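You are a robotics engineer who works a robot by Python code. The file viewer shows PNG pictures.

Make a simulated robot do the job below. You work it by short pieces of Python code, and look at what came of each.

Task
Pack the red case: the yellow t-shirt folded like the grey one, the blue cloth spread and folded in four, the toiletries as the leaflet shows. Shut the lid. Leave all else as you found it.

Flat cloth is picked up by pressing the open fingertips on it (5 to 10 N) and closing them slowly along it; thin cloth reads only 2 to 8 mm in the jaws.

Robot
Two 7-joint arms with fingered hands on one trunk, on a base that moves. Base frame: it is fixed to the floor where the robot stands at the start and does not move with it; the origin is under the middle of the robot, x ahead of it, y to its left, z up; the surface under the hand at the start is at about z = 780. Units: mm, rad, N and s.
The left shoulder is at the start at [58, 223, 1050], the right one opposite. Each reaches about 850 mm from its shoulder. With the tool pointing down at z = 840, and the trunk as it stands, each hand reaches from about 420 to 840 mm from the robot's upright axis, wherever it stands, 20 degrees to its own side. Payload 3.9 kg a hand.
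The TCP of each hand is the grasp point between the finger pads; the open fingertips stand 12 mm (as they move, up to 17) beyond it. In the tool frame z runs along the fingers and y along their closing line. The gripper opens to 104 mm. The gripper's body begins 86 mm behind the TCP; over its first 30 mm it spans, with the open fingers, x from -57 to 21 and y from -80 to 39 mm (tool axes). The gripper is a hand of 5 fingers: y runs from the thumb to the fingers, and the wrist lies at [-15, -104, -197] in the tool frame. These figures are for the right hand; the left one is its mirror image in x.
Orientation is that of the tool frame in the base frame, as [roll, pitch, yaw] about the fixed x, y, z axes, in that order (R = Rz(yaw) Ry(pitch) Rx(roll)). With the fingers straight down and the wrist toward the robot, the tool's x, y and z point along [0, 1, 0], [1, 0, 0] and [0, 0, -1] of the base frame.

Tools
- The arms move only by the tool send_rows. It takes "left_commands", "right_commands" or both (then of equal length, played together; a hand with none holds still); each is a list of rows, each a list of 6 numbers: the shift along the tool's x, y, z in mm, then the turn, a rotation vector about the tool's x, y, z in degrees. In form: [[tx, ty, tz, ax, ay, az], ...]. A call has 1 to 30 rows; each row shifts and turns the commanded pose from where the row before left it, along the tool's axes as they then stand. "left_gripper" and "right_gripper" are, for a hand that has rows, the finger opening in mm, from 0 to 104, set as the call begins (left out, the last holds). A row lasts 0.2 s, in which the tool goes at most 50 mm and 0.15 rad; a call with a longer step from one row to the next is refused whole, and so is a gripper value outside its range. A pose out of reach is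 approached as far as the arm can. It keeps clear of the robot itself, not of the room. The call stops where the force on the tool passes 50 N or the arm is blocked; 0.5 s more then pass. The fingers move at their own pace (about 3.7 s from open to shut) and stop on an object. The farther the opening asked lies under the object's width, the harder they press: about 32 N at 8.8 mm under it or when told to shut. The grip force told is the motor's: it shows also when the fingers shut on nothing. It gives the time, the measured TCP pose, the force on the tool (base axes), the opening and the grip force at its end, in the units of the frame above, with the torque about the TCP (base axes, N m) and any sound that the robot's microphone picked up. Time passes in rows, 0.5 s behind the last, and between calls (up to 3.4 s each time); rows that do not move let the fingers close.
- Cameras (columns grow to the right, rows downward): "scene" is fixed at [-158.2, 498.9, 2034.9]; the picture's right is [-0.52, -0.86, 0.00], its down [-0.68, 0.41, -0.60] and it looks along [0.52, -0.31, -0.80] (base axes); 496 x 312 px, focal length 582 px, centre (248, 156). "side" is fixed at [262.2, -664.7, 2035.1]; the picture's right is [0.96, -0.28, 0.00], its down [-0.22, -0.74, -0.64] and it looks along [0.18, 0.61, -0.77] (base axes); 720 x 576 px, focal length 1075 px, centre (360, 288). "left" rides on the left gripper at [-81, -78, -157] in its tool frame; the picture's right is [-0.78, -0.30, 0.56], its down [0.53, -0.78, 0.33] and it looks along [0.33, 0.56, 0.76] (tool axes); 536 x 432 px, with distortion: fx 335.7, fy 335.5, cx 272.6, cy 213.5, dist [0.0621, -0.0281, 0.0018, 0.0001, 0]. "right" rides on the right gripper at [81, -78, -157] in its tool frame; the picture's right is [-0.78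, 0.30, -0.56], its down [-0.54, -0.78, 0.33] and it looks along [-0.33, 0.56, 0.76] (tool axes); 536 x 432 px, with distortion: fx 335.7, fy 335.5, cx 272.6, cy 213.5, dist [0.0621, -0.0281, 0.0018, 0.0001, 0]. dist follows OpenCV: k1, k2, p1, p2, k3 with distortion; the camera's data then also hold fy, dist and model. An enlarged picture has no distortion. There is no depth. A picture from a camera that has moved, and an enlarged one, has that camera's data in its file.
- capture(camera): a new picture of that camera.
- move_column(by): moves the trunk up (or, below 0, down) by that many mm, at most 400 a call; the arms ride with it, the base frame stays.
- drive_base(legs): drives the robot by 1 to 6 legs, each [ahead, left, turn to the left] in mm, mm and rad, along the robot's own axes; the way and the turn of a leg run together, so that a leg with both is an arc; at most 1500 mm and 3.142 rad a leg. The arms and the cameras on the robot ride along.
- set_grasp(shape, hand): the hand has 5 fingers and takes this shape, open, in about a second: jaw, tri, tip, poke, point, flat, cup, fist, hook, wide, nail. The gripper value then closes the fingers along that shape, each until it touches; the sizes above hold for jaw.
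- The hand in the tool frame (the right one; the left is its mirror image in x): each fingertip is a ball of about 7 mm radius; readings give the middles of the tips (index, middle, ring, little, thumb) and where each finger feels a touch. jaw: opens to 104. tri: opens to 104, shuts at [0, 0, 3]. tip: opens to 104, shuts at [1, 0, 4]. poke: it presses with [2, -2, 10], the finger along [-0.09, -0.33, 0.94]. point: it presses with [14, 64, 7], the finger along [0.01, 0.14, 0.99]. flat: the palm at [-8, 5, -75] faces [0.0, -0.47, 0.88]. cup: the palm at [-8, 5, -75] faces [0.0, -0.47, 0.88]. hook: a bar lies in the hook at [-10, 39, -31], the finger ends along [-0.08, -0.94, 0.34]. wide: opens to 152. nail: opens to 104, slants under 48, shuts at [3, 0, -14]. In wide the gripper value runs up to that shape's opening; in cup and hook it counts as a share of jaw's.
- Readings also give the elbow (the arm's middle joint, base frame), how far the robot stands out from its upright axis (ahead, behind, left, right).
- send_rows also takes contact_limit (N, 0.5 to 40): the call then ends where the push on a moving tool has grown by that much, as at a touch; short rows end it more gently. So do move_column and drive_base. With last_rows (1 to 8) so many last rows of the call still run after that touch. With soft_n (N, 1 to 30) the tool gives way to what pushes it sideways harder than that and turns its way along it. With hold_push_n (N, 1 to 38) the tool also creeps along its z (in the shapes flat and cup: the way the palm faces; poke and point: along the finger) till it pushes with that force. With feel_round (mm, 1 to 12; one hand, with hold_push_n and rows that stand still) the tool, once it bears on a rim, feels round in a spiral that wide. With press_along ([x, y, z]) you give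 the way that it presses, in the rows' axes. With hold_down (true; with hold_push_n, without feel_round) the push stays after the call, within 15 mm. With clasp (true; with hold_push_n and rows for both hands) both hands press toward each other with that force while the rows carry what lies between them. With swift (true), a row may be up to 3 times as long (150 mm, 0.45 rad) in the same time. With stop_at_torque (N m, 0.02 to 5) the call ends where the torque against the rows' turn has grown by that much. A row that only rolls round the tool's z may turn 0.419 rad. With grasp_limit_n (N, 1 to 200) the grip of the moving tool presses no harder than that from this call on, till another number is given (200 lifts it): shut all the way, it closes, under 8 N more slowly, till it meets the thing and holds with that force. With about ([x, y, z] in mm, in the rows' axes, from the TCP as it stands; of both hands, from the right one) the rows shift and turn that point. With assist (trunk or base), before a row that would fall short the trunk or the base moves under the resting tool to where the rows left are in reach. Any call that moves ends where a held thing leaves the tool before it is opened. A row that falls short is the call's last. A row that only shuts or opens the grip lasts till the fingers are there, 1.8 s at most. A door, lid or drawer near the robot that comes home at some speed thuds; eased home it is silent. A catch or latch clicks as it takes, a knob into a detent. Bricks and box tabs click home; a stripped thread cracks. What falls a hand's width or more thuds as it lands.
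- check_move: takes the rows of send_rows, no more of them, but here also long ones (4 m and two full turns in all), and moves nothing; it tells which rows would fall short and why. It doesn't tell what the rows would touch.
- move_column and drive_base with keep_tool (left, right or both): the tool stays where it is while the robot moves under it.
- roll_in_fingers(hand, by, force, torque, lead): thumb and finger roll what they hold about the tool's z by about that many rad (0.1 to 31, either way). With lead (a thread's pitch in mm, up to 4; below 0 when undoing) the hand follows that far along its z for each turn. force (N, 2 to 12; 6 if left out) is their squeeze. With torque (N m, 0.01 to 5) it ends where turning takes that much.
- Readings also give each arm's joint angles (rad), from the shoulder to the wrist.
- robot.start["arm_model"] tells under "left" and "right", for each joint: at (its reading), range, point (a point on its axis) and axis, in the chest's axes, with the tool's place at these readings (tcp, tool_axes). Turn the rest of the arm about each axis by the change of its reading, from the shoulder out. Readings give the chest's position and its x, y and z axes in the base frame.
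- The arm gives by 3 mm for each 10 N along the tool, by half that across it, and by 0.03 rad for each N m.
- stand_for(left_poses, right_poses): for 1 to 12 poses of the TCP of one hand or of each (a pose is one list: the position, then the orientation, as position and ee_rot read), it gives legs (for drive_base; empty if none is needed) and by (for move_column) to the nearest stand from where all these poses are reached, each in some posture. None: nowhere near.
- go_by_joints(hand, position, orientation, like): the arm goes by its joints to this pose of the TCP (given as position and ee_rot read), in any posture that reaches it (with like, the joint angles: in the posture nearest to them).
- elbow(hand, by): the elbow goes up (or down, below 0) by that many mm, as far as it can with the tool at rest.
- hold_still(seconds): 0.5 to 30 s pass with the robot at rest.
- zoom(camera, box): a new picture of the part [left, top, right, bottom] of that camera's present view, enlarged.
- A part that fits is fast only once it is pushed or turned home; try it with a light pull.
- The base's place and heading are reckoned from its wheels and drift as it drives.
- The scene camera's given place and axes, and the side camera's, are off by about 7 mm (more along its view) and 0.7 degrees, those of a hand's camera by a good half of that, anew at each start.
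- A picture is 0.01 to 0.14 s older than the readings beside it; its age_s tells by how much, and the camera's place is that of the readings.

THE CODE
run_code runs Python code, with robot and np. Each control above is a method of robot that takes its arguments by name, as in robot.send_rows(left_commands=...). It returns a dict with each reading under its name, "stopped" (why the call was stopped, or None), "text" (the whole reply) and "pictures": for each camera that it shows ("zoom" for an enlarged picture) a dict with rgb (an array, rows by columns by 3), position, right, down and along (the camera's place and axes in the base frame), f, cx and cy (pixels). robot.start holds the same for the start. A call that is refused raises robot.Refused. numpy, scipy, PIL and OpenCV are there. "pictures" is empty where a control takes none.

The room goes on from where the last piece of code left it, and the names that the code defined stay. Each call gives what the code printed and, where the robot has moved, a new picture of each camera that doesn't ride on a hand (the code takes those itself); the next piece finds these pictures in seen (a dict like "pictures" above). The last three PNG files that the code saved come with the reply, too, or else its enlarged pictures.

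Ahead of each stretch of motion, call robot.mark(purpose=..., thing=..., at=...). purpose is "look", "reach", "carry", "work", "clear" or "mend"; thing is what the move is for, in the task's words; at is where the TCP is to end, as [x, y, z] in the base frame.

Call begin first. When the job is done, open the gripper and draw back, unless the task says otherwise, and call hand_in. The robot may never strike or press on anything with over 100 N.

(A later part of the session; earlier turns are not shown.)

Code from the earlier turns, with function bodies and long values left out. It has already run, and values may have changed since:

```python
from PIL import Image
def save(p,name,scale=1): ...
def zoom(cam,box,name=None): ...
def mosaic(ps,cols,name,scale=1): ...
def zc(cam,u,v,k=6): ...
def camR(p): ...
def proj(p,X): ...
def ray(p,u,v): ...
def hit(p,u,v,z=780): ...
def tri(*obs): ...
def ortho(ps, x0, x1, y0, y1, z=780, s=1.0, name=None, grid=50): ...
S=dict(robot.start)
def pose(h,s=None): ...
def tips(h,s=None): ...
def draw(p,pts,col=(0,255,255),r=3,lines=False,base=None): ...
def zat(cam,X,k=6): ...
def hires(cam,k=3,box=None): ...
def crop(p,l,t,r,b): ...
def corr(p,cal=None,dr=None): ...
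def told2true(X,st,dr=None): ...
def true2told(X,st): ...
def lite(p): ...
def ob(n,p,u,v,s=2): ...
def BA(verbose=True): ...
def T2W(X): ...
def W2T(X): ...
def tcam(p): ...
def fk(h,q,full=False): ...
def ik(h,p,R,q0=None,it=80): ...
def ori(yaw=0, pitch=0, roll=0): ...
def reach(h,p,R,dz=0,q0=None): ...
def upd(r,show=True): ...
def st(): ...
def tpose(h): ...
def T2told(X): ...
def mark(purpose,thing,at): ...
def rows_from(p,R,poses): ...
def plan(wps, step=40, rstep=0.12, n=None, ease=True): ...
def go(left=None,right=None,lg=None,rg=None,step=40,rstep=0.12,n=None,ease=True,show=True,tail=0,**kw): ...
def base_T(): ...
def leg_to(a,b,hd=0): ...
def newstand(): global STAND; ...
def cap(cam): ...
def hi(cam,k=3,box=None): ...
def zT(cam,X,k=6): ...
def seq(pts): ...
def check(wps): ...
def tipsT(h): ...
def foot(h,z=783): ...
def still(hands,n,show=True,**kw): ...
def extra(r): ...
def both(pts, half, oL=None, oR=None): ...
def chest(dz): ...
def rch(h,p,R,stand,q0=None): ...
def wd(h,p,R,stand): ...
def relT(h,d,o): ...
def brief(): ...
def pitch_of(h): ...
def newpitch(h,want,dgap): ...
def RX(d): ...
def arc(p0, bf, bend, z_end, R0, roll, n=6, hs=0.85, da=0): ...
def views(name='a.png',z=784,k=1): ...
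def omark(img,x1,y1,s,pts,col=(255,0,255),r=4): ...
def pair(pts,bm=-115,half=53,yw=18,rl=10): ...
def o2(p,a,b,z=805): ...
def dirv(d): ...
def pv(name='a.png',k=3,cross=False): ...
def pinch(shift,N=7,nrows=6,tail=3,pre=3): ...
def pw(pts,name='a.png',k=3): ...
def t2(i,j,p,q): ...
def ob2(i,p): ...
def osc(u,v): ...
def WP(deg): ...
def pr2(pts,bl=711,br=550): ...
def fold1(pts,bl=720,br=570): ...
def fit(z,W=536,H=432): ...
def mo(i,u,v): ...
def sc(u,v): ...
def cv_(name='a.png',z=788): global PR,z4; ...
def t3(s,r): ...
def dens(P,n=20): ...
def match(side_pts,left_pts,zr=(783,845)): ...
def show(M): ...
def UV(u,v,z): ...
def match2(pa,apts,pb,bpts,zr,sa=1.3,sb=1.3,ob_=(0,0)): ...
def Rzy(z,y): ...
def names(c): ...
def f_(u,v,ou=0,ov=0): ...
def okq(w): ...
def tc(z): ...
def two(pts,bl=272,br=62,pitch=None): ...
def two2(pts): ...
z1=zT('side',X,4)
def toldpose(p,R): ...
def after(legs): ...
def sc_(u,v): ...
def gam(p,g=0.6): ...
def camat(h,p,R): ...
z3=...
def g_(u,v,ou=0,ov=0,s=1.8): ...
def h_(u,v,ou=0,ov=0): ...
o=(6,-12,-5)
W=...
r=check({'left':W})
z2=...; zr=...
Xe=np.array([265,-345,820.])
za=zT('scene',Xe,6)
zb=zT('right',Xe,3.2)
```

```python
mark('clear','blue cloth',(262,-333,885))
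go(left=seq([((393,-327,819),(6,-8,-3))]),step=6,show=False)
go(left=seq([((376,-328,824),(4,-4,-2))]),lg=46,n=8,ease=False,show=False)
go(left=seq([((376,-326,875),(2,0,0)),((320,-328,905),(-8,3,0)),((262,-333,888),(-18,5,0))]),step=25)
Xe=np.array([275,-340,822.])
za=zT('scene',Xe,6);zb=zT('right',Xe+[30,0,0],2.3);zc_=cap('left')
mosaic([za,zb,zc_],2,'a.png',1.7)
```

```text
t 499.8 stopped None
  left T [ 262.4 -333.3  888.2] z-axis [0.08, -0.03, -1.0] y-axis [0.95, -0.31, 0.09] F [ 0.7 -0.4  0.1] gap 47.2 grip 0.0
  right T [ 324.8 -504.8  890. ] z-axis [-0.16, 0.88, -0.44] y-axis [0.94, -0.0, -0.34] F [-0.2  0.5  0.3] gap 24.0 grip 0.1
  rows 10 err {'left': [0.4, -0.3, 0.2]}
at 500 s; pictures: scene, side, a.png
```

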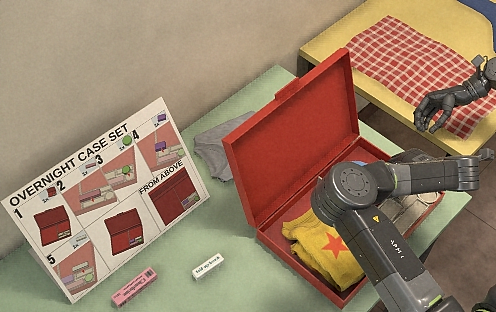

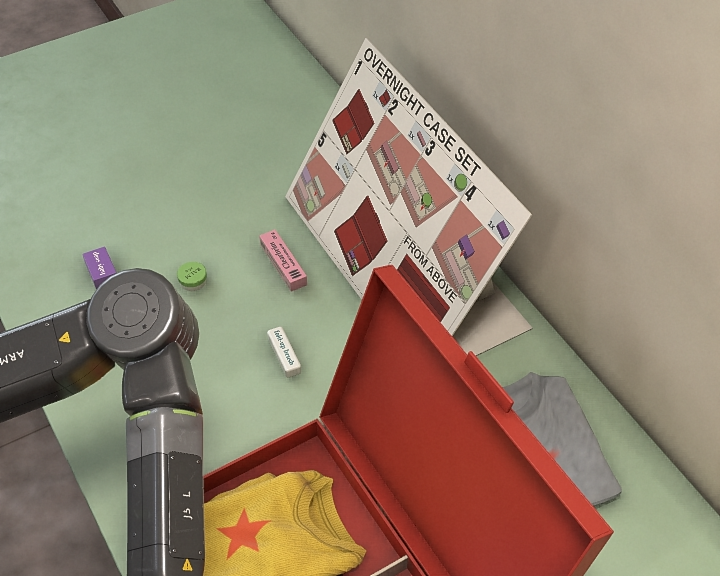

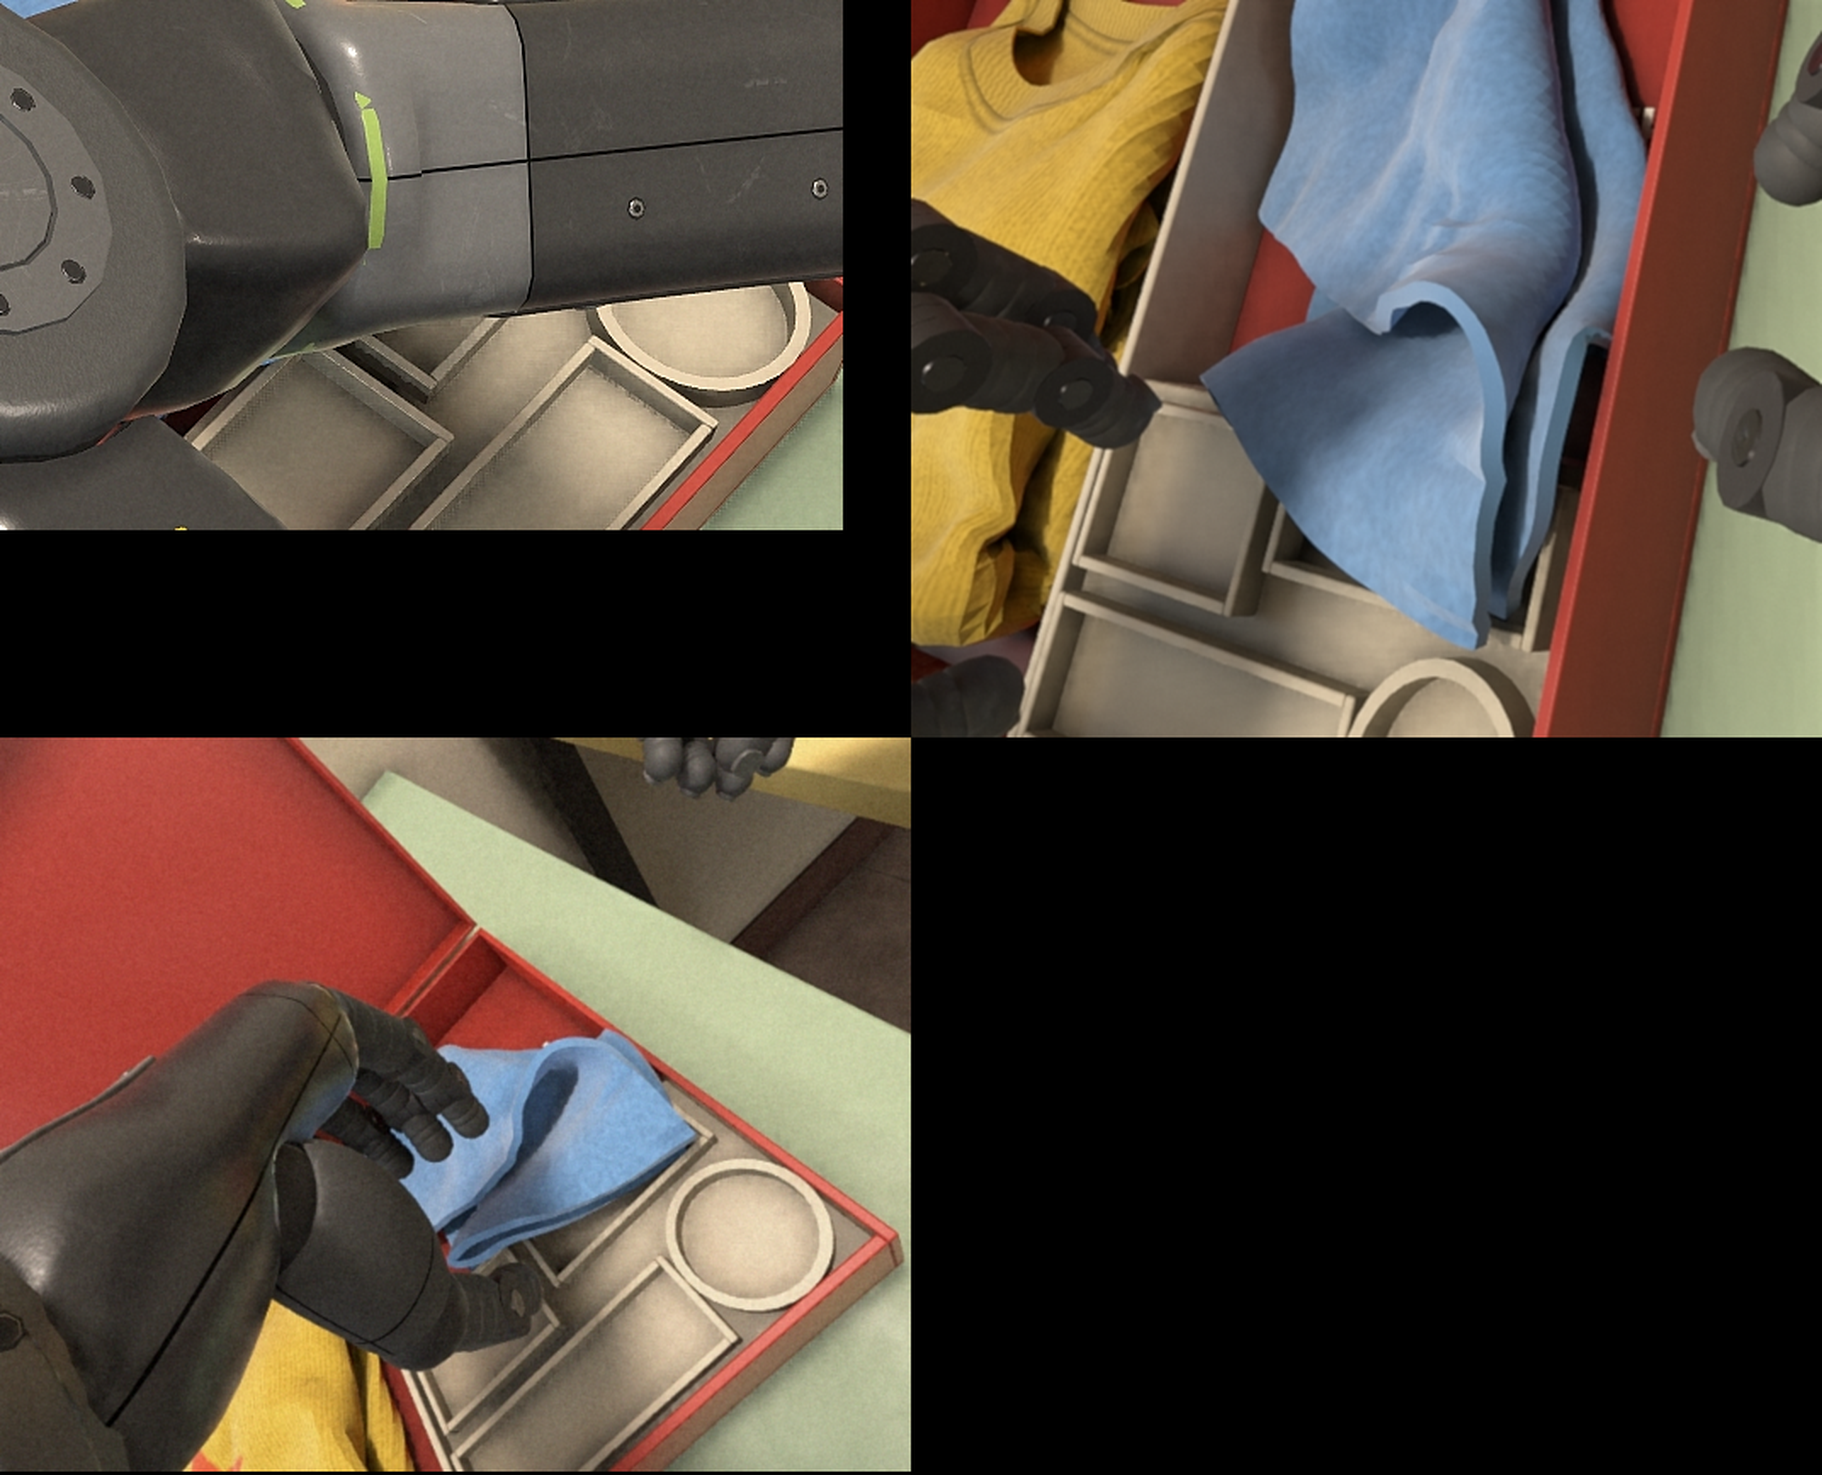

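```python
st()
```

```text
t 499.8 stopped None
  left T [ 262.4 -333.3  888.2] z-axis [0.08, -0.03, -1.0] y-axis [0.95, -0.31, 0.09] F [ 0.7 -0.4  0.1] gap 47.2 grip 0.0
  right T [ 324.8 -504.8  890. ] z-axis [-0.16, 0.88, -0.44] y-axis [0.94, -0.0, -0.34] F [-0.2  0.5  0.3] gap 24.0 grip 0.1
at 500 s; pictures: none, as the robot has not moved
```

```python
pr=hi('right',2);pl=hi('left',2)
save(pr,'a.png',1);save(pl,'b.png',1)
zs=zT('scene',(330,-280,810),4);save(zs,'c.png',2)
print(pr['rgb'].shape)
```

```text
(864, 1072, 3)
at 500 s; pictures: a.png, b.png, c.png
```

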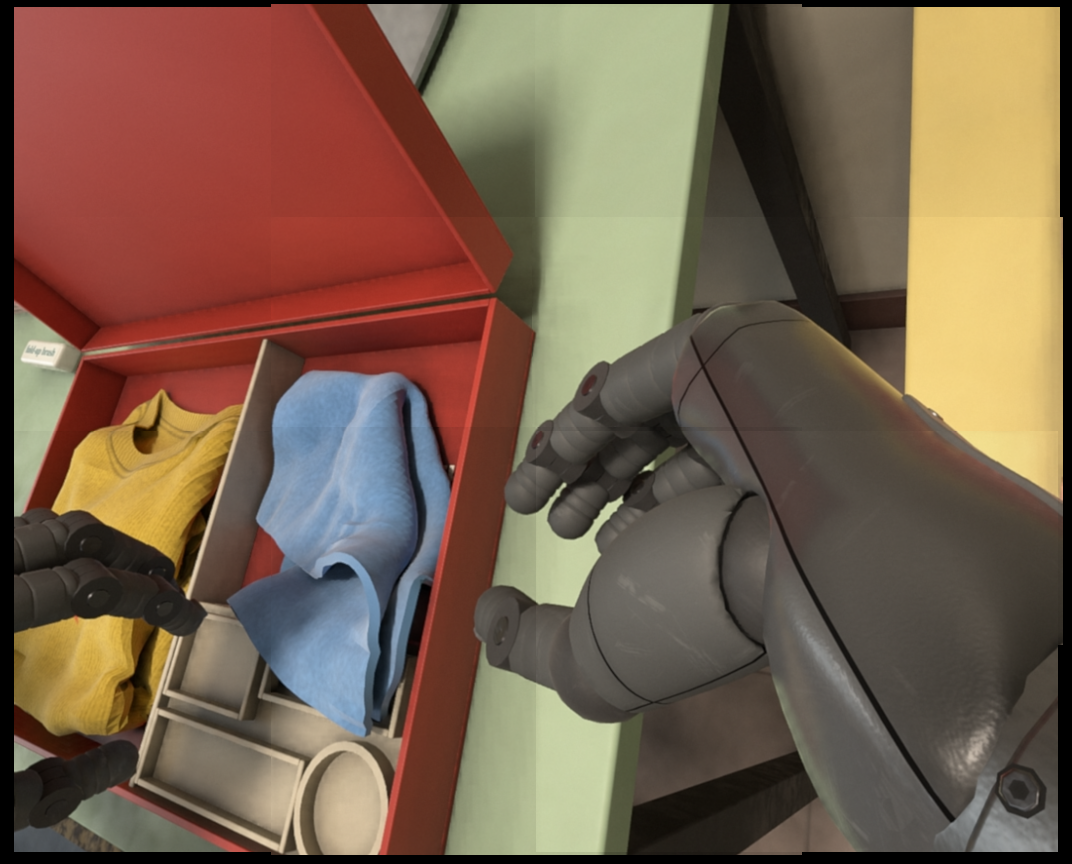

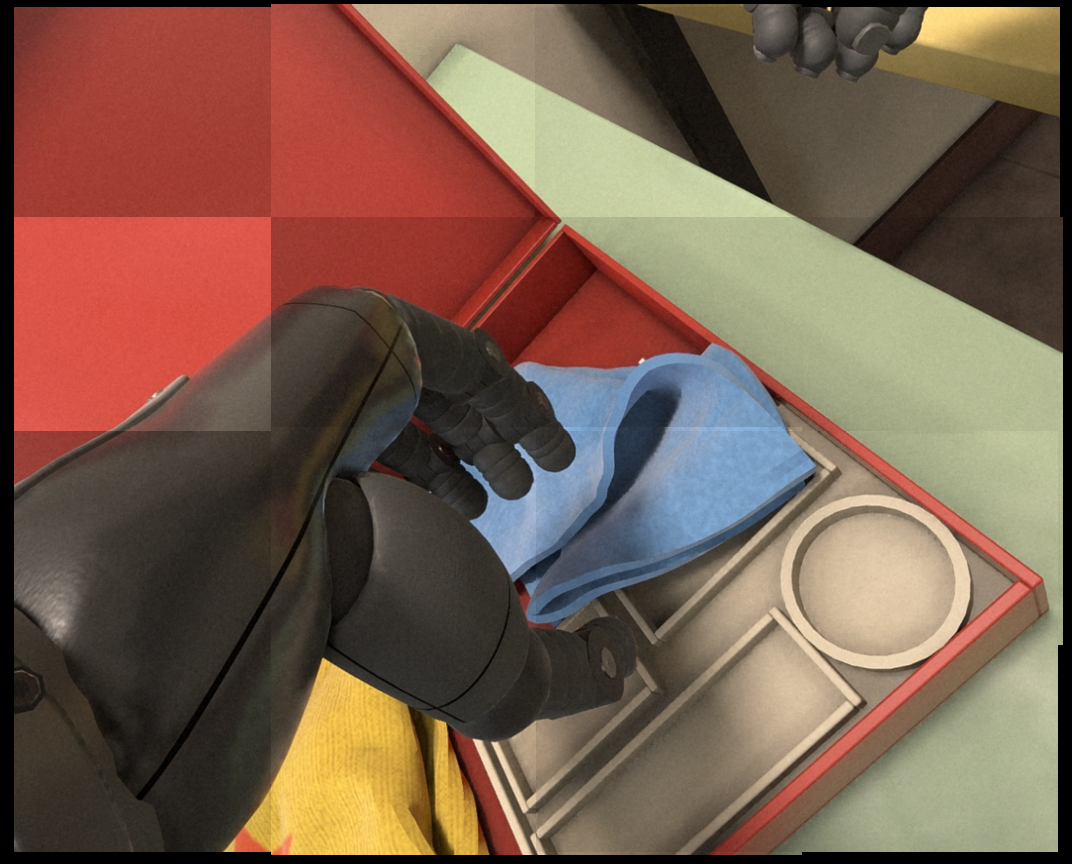

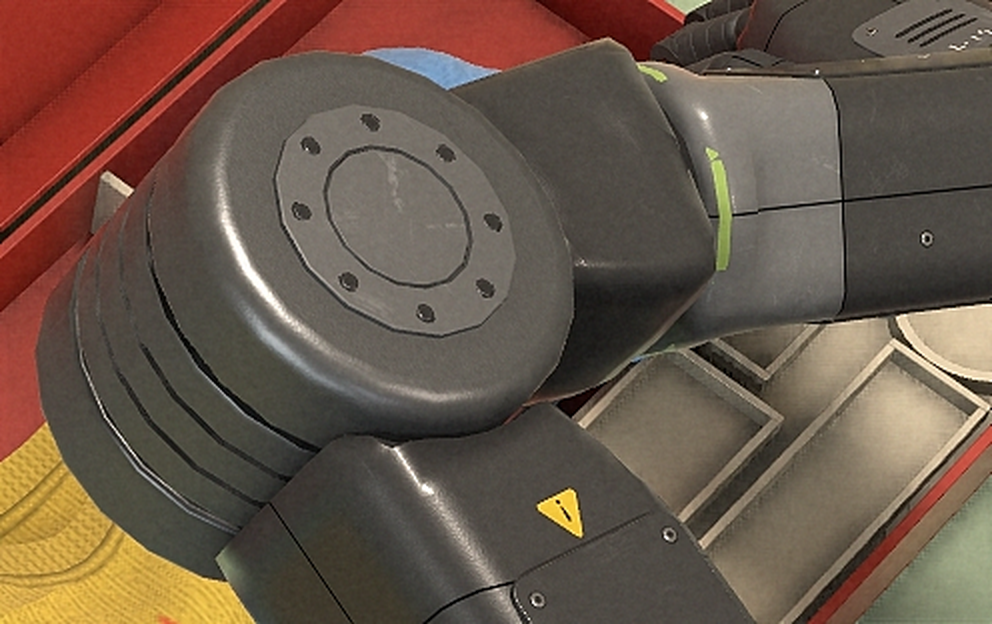

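```python
z1=zT('right',(335,-340,820),2.3);save(gam(z1,0.8),'a.png',2)
z2=zT('left',(290,-340,820),2.5);save(gam(z2,0.8),'b.png',2)
z3=zT('right',(280,-345,820),4);save(gam(z3,0.7),'c.png',2)
```

```text
Traceback (most recent call last):
  File "code223", line 1, in <module>
    z1=zT('right',(335,-340,820),2.3);save(gam(z1,0.8),'a.png',2)
                                      ~~~~^^^^^^^^^^^^^^^^^^^^^^^
  File "code1", line 6, in save
    im=Image.fromarray(p['rgb'])
                       ~^^^^^^^
IndexError: only integers, slices (`:`), ellipsis (`...`), numpy.newaxis (`None`) and integer or boolean arrays are valid indices
at 500 s; pictures: 1687_zoom.png
```

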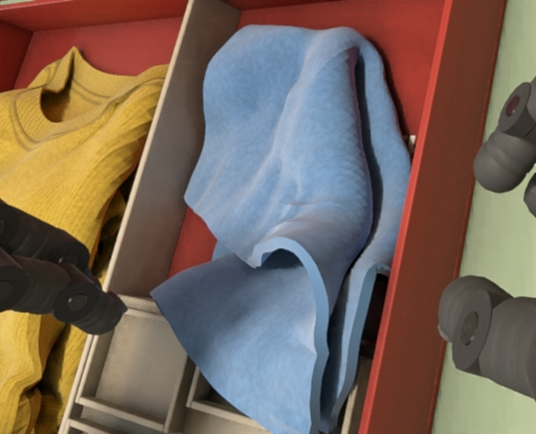

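```python
z1=zT('right',(325,-340,820),2.1);mosaic([gam(z1,0.8)],1,'a.png',2)
z2=zT('left',(290,-340,820),2.5);mosaic([gam(z2,0.7)],1,'b.png',2)
z3=zT('right',(280,-345,820),3.5);mosaic([gam(z3,0.7)],1,'c.png',2)
```

```text
at 500 s; pictures: a.png, b.png, c.png
```

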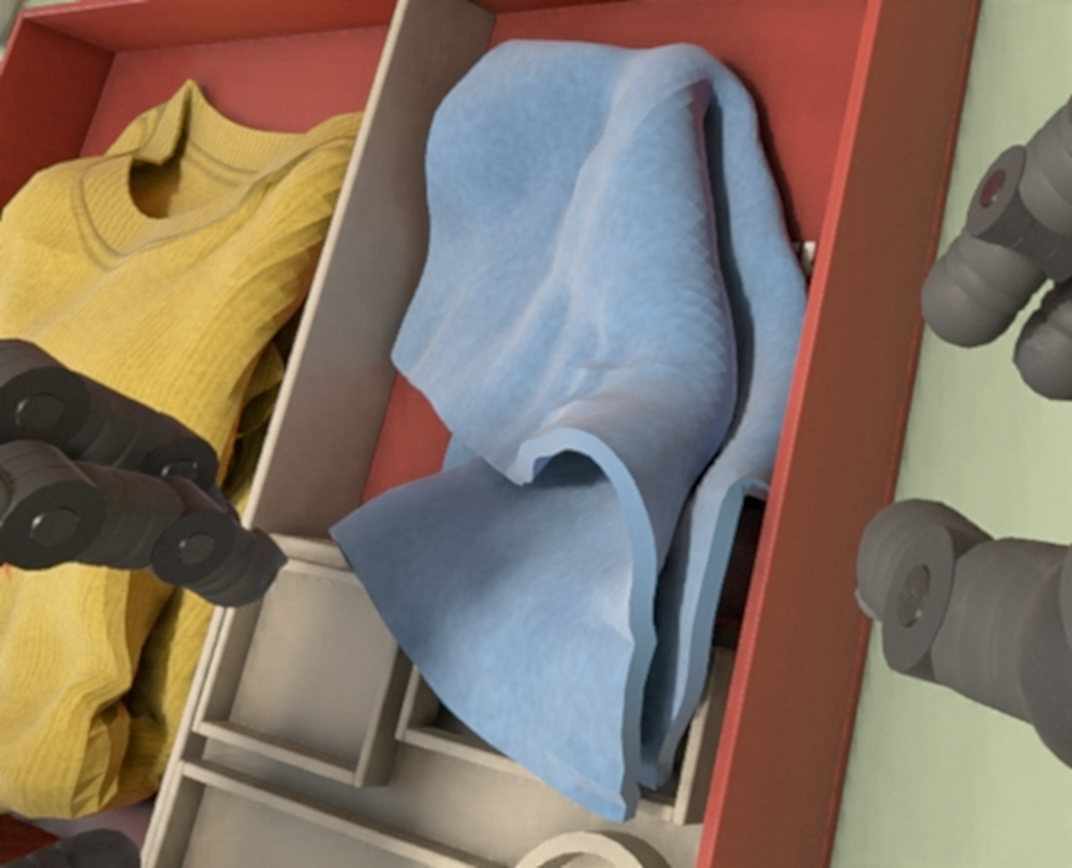

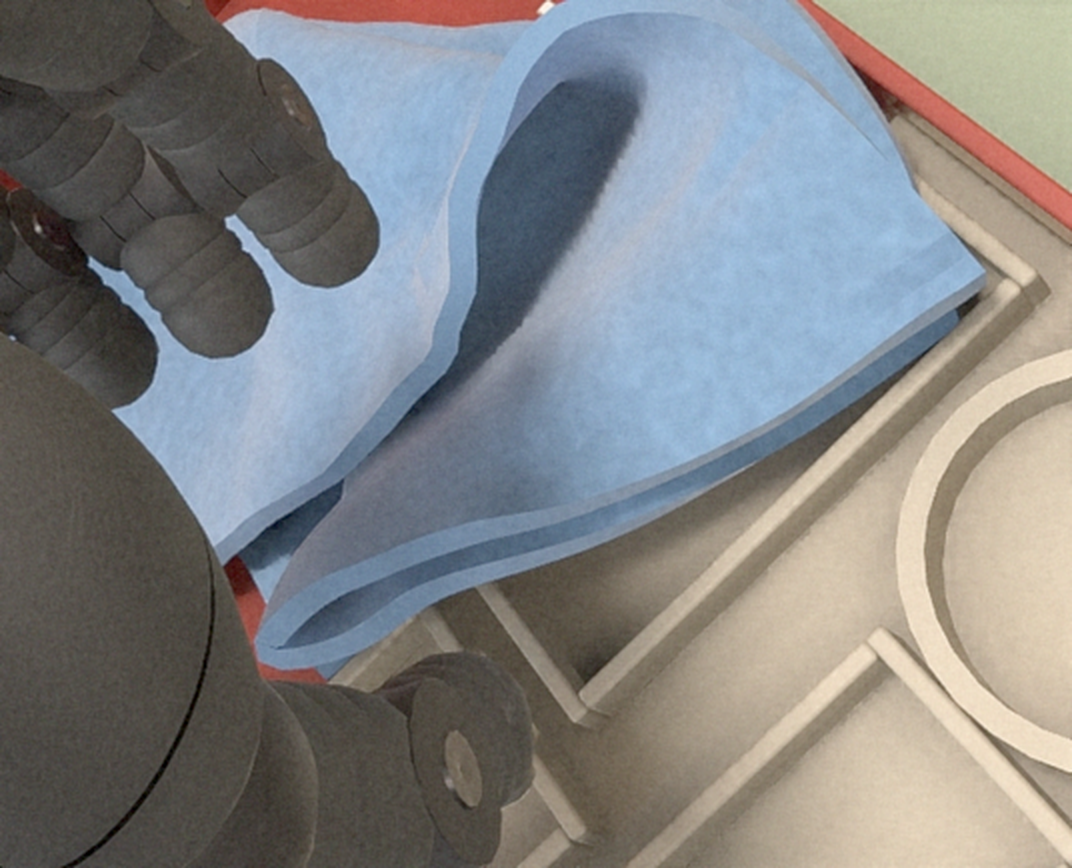

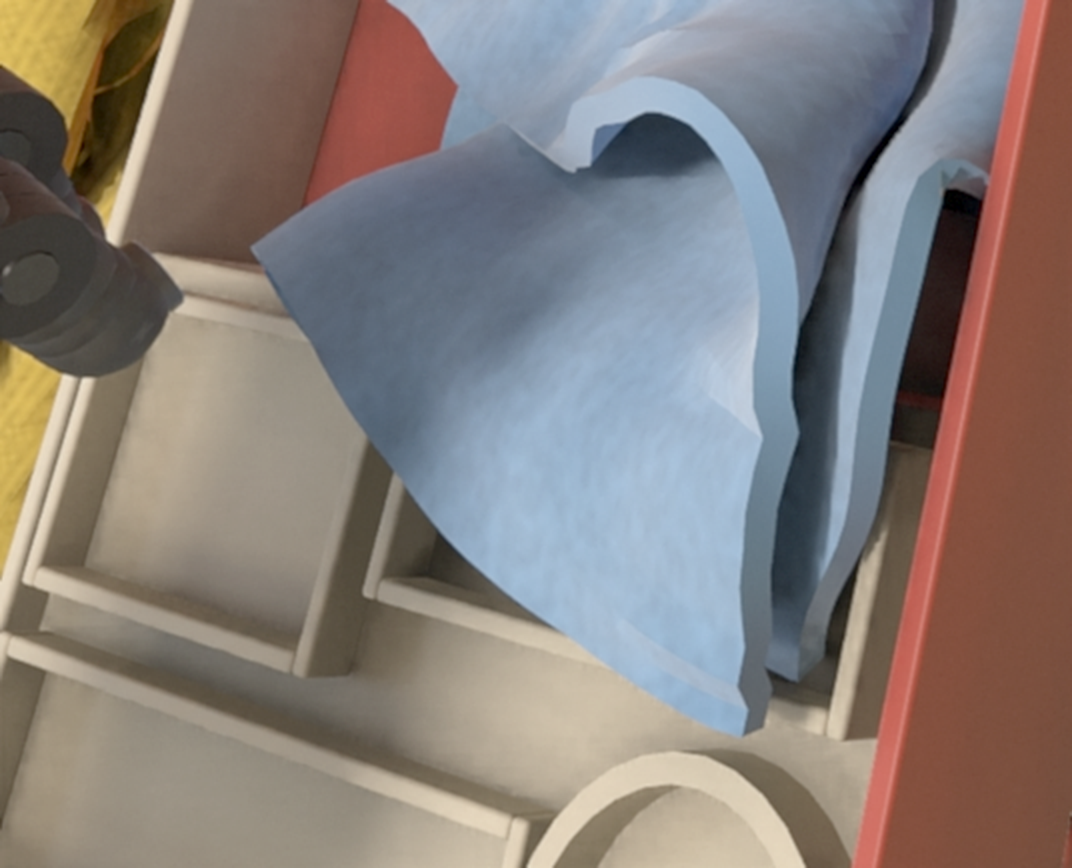

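```python
c1=tcam(z1);c2=tcam(z2)
def curve3(cA,A,cB,B,sA=2,sB=2):
    # for each point of A find the point on polyline B with least ray distance
    B=np.array(B,float)/sB;Bs=np.concatenate([np.linspace(B[i],B[i+1],30) for i in range(len(B)-1)])
    out=[]
    for u,v in np.array(A,float)/sA:
        best=min((tri((cA,u,v),(cB,x,y)) for x,y in Bs),key=lambda t:t[1].sum())
        out.append(best)
    return out
print('upper corner',tri((c1,626/2,808/2),(c2,985/2,272/2)))
print('fold end',tri((c1,332/2,530/2),(c2,258/2,645/2)))
print('upper end edge')
for X,r in curve3(c1,[(360,585),(400,642),(440,695),(490,738),(550,775),(600,802)],c2,[(262,635),(300,590),(345,562),(400,540),(480,520),(560,508),(640,482),(720,450),(800,408),(880,350),(985,270)]): print(X.round(0),r)
print('flap edge')
for X,r in curve3(c1,[(400,365),(430,405),(460,440),(490,465),(515,475),(522,450),(545,433),(580,430),(615,455),(640,510)],c2,[(218,548),(270,510),(325,470),(380,415),(430,355),(448,280),(455,200),(480,120),(510,50),(560,0)]): print(X.round(0),r)
print(tipsT('left').round(0))
```

```text
upper corner (array([ 255.3, -399. ,  826.9]), array([1.1, 1.1]))
fold end (array([ 298.3, -285.2,  824.6]), array([0.3, 0.3]))
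upper end edge
[ 288. -313.  834.] [0.1 0.1]
[ 278. -330.  833.] [0.1 0.1]
[ 269. -344.  831.] [0.1 0.1]
[ 263. -359.  829.] [0. 0.]
[ 258. -376.  827.] [0.1 0.1]
[ 256. -391.  827.] [0.1 0.1]
flap edge
[ 338. -276.  806.] [6. 6.]
[ 333. -282.  804.] [0. 0.]
[ 324. -304.  809.] [0. 0.]
[ 318. -324.  816.] [0. 0.]
[ 314. -382.  857.] [0. 0.]
[ 323. -327.  810.] [0. 0.]
[ 328. -326.  803.] [0. 0.]
[ 324. -383.  845.] [0. 0.]
[ 322. -392.  845.] [2.2 2.2]
[ 316. -395.  844.] [7.9 7.9]
[[ 289. -349.  887.]
 [ 294. -332.  889.]
 [ 301. -317.  891.]
 [ 305. -302.  902.]
 [ 233. -324.  883.]]
at 500 s; pictures: none, as the robot has not moved
```

```python
P=np.array([275.5,-343,843.]);R=ori(-21,0,0)
print(okq({'left':[(P,R),(P-[0,0,20],R)]}))
mark('mend','blue cloth',P-[0,0,18])
go(left=[(P,R)],lg=38,step=15,tail=2)
print(tipsT('left').round(0))
z1=zT('right',(280,-345,825),3.5);mosaic([gam(z1,0.7)],1,'a.png',2)
z2=zT('left',(280,-345,825),2.5);mosaic([gam(z2,0.7)],1,'b.png',2)
```

```text
True
t 501.5 stopped None
  left T [ 275.  -342.7  842.6] z-axis [-0.0, -0.0, -1.0] y-axis [0.94, -0.35, -0.0] F [ 0.4 -0.3 -0.1] gap 37.6 grip 0.1
  right T [ 324.7 -504.9  890.1] z-axis [-0.16, 0.88, -0.44] y-axis [0.94, -0.0, -0.34] F [-0.2  0.6  0.4] gap 24.0 grip 0.1
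  rows 8 err {'left': [-0.5, 0.3, -0.4]}
[[ 298. -357.  839.]
 [ 303. -342.  838.]
 [ 310. -326.  842.]
 [ 317. -314.  855.]
 [ 249. -333.  840.]]
at 502 s; pictures: scene, side, a.png, b.png
```

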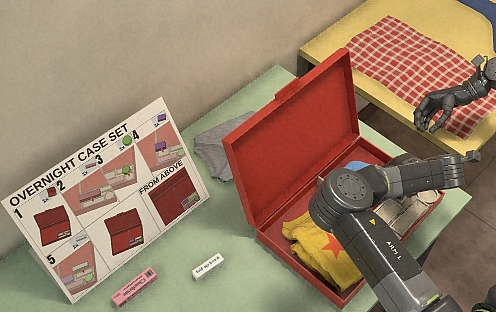

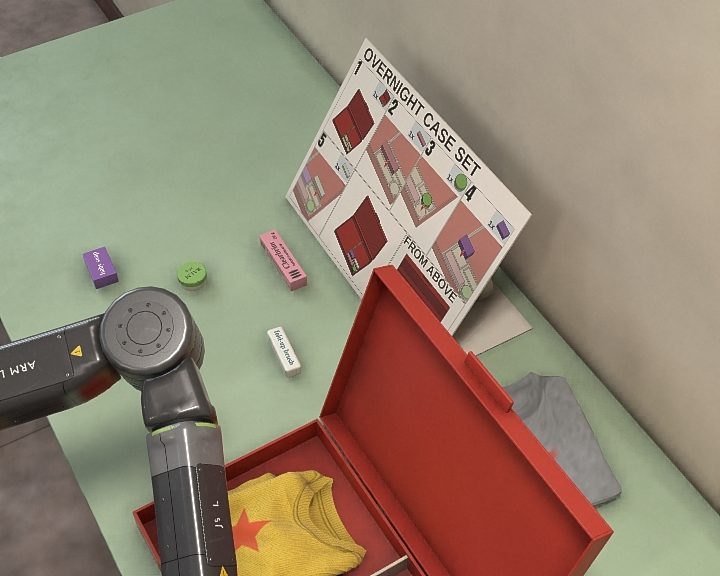

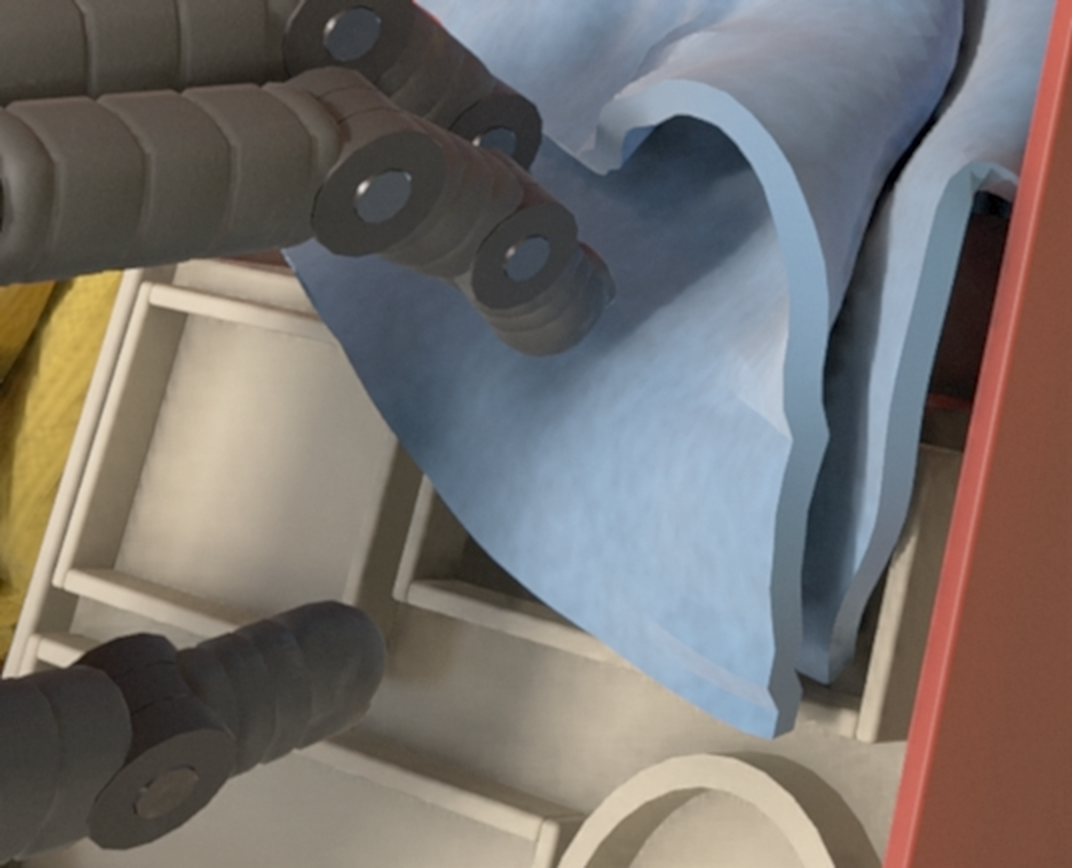

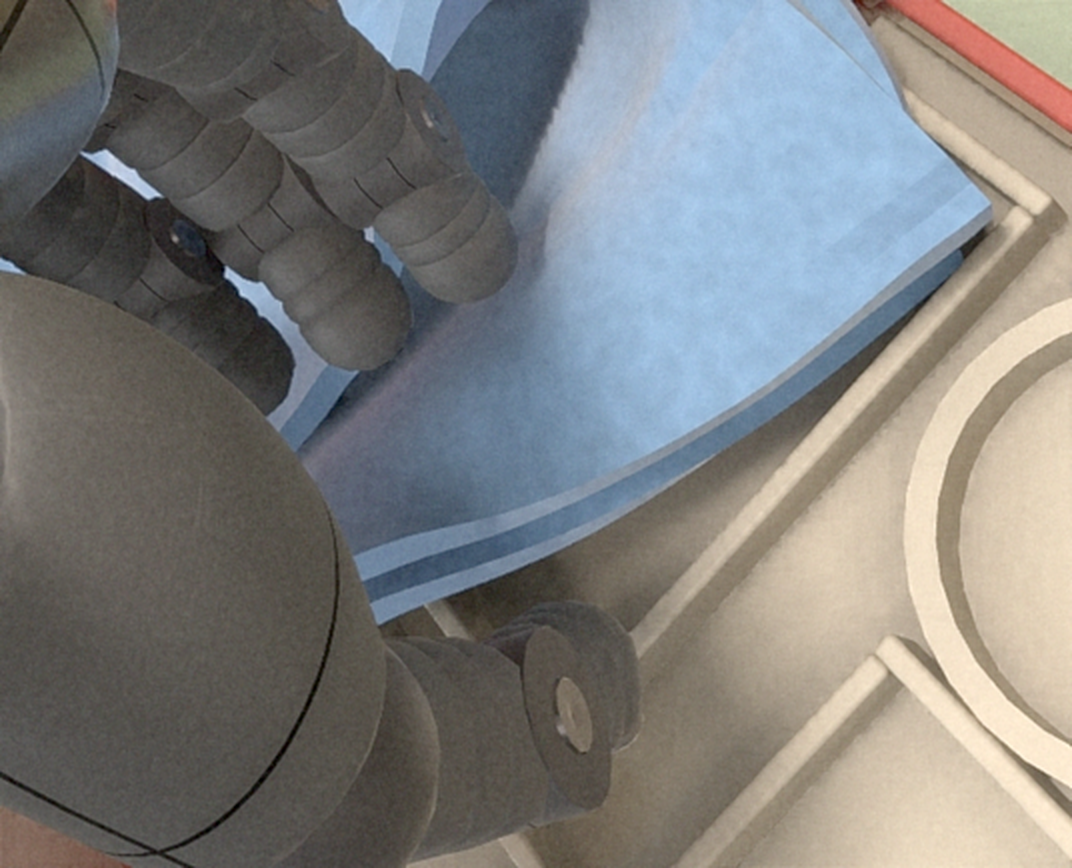

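```python
P=np.array([276.5,-343.5,823.5])
go(left=[(P,R)],step=5,tail=2,contact_limit=8)
print(tipsT('left').round(0));print([l for l in S['text'].split('\n') if 'touch' in l] if 'text' in S else S.keys())
z1=zT('right',(280,-345,825),3.5);mosaic([gam(z1,0.7)],1,'a.png',2)
z2=zT('left',(280,-345,825),2.5);mosaic([gam(z2,0.7)],1,'b.png',2)
```

```text
t 503.4 stopped None
  left T [ 276.9 -344.1  825.9] z-axis [-0.0, -0.0, -1.0] y-axis [0.93, -0.36, -0.0] F [ 0.5 -0.2  4.8] gap 38.2 grip 0.1
  right T [ 324.7 -504.9  890. ] z-axis [-0.16, 0.88, -0.44] y-axis [0.94, -0.0, -0.34] F [-0.2  0.6  0.3] gap 24.0 grip 0.1
  rows 8 err {'left': [0.4, -0.6, 2.4]}
[[ 300. -359.  822.]
 [ 305. -343.  821.]
 [ 312. -327.  826.]
 [ 319. -316.  838.]
 [ 251. -334.  824.]]
['left_touch: [-, -, -, -, [0.7, -23.3, 7.9]]']
at 503 s; pictures: scene, side, a.png, b.png
```

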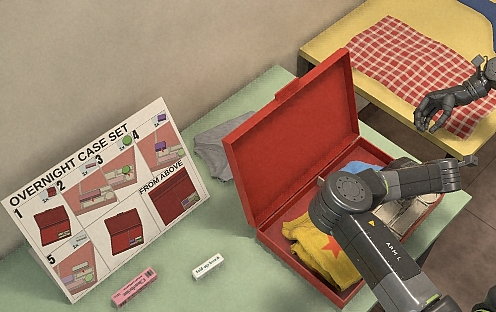

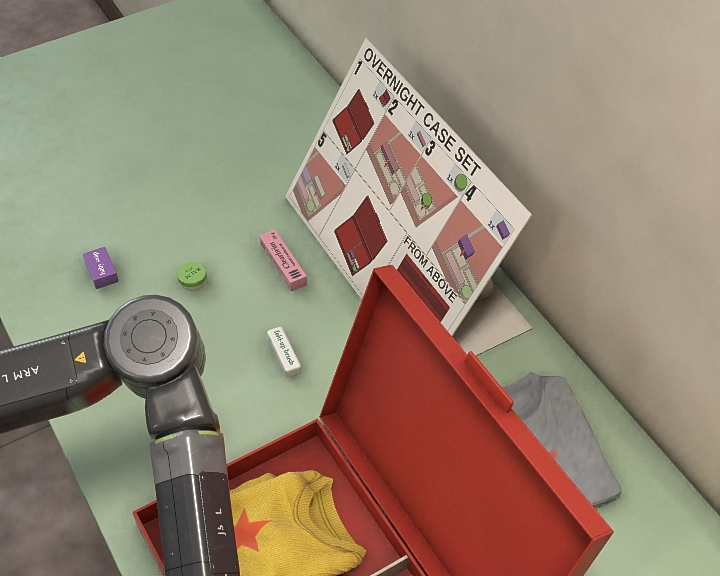

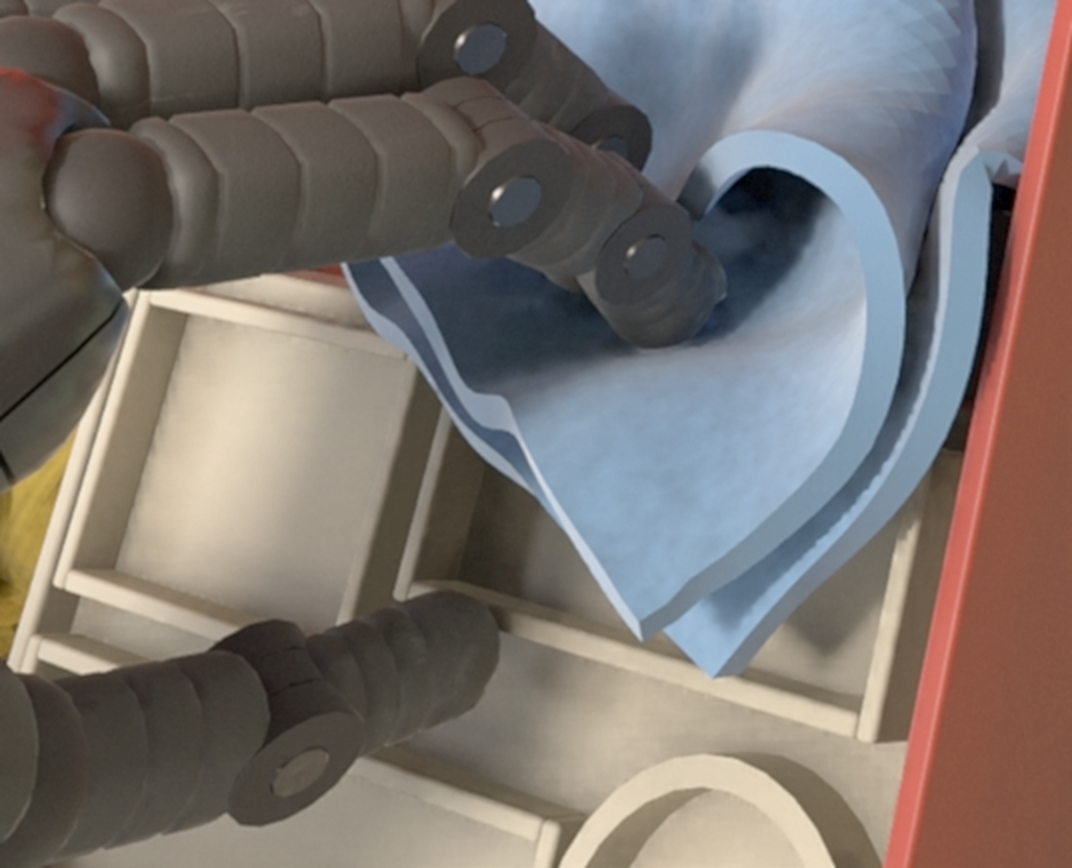

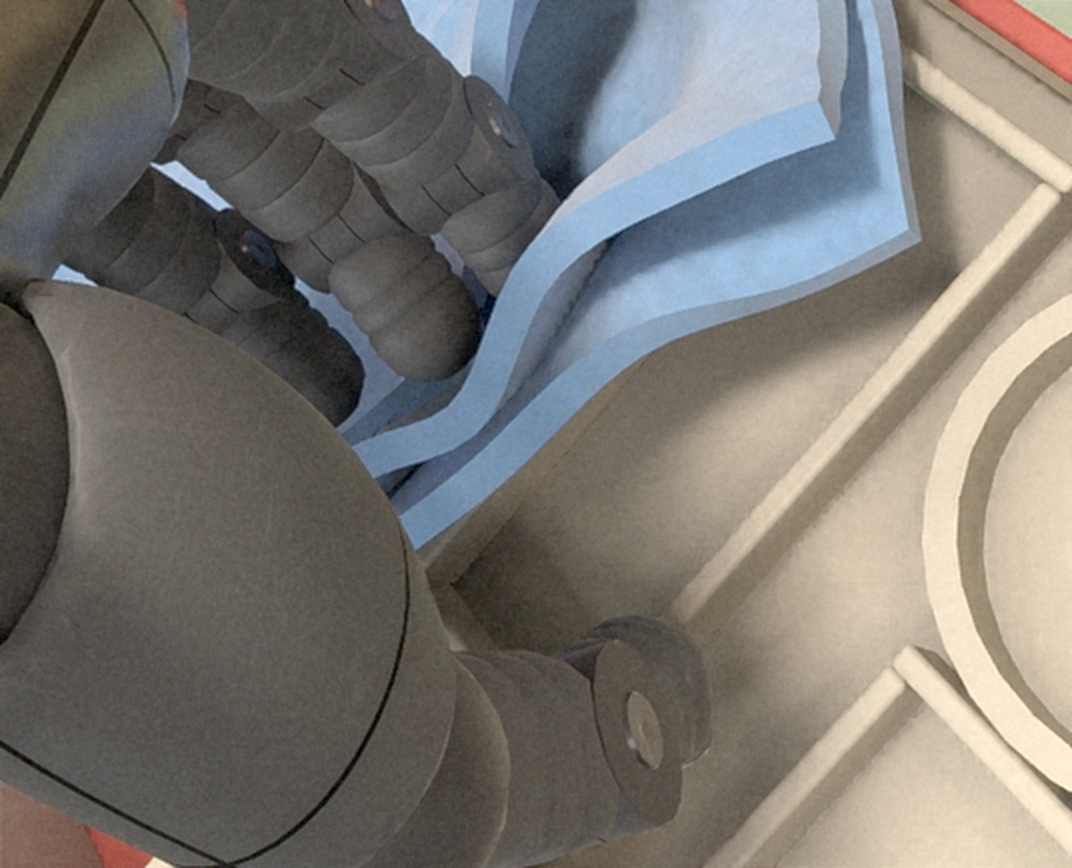

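```python
c1=tcam(z1);c2=tcam(z2)
print(tri((c1,645/2,638/2),(c2,832/2,138/2)),tri((c1,715/2,675/2),(c2,915/2,238/2)))
for X,r in curve3(c1,[(385,258),(440,345),(470,390),(505,402),(540,480)],c2,[(350,442),(440,412),(480,340),(515,265),(570,210),(680,155),(815,100)]): print('up',X.round(0),r)
for X,r in curve3(c1,[(360,310),(410,365),(460,432),(520,485)],c2,[(418,548),(500,480),(570,420),(650,355),(780,305),(915,240)]): print('low',X.round(0),r)
mark('mend','blue cloth',(289,-349,826))
rows=[[0,2.6,-0.1,0,0,0]]*5+[[0.]*6]*5
upd(robot.send_rows(left_commands=rows,left_gripper=0))
print(tipsT('left').round(0));print([l for l in S['text'].split('\n') if 'touch' in l])
z1=zT('right',(290,-345,830),3.5);mosaic([gam(z1,0.7)],1,'a.png',2)
z2=zT('left',(290,-345,830),2.5);mosaic([gam(z2,0.7)],1,'b.png',2)
```

```text
(array([ 263.4, -391.6,  843.4]), array([0.1, 0.1])) (array([ 258.3, -388.9,  828.2]), array([0.4, 0.4]))
up [ 297. -328.  836.] [4.5 4.5]
up [ 290. -335.  835.] [0.1 0.1]
up [ 285. -345.  836.] [0. 0.]
up [ 285. -357.  841.] [0. 0.]
up [ 278. -374.  847.] [0. 0.]
low [ 287. -322.  831.] [7.8 7.8]
low [ 285. -324.  827.] [2.9 2.9]
low [ 279. -335.  828.] [0.1 0.1]
low [ 275. -351.  830.] [0. 0.]
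t 506.7 stopped None
  left T [ 288.6 -347.4  825.8] z-axis [0.01, -0.0, -1.0] y-axis [0.93, -0.36, 0.01] F [ 0.4 -0.4 -0.3] gap 0.0 grip 31.8
  right T [ 324.8 -505.   890.2] z-axis [-0.16, 0.88, -0.44] y-axis [0.94, -0.0, -0.34] F [0.  0.5 0. ] gap 24.0 grip 0.0
[[ 287. -353.  823.]
 [ 289. -336.  823.]
 [ 298. -321.  826.]
 [ 306. -310.  838.]
 [ 274. -345.  823.]]
[]
at 507 s; pictures: scene, side, a.png, b.png
```

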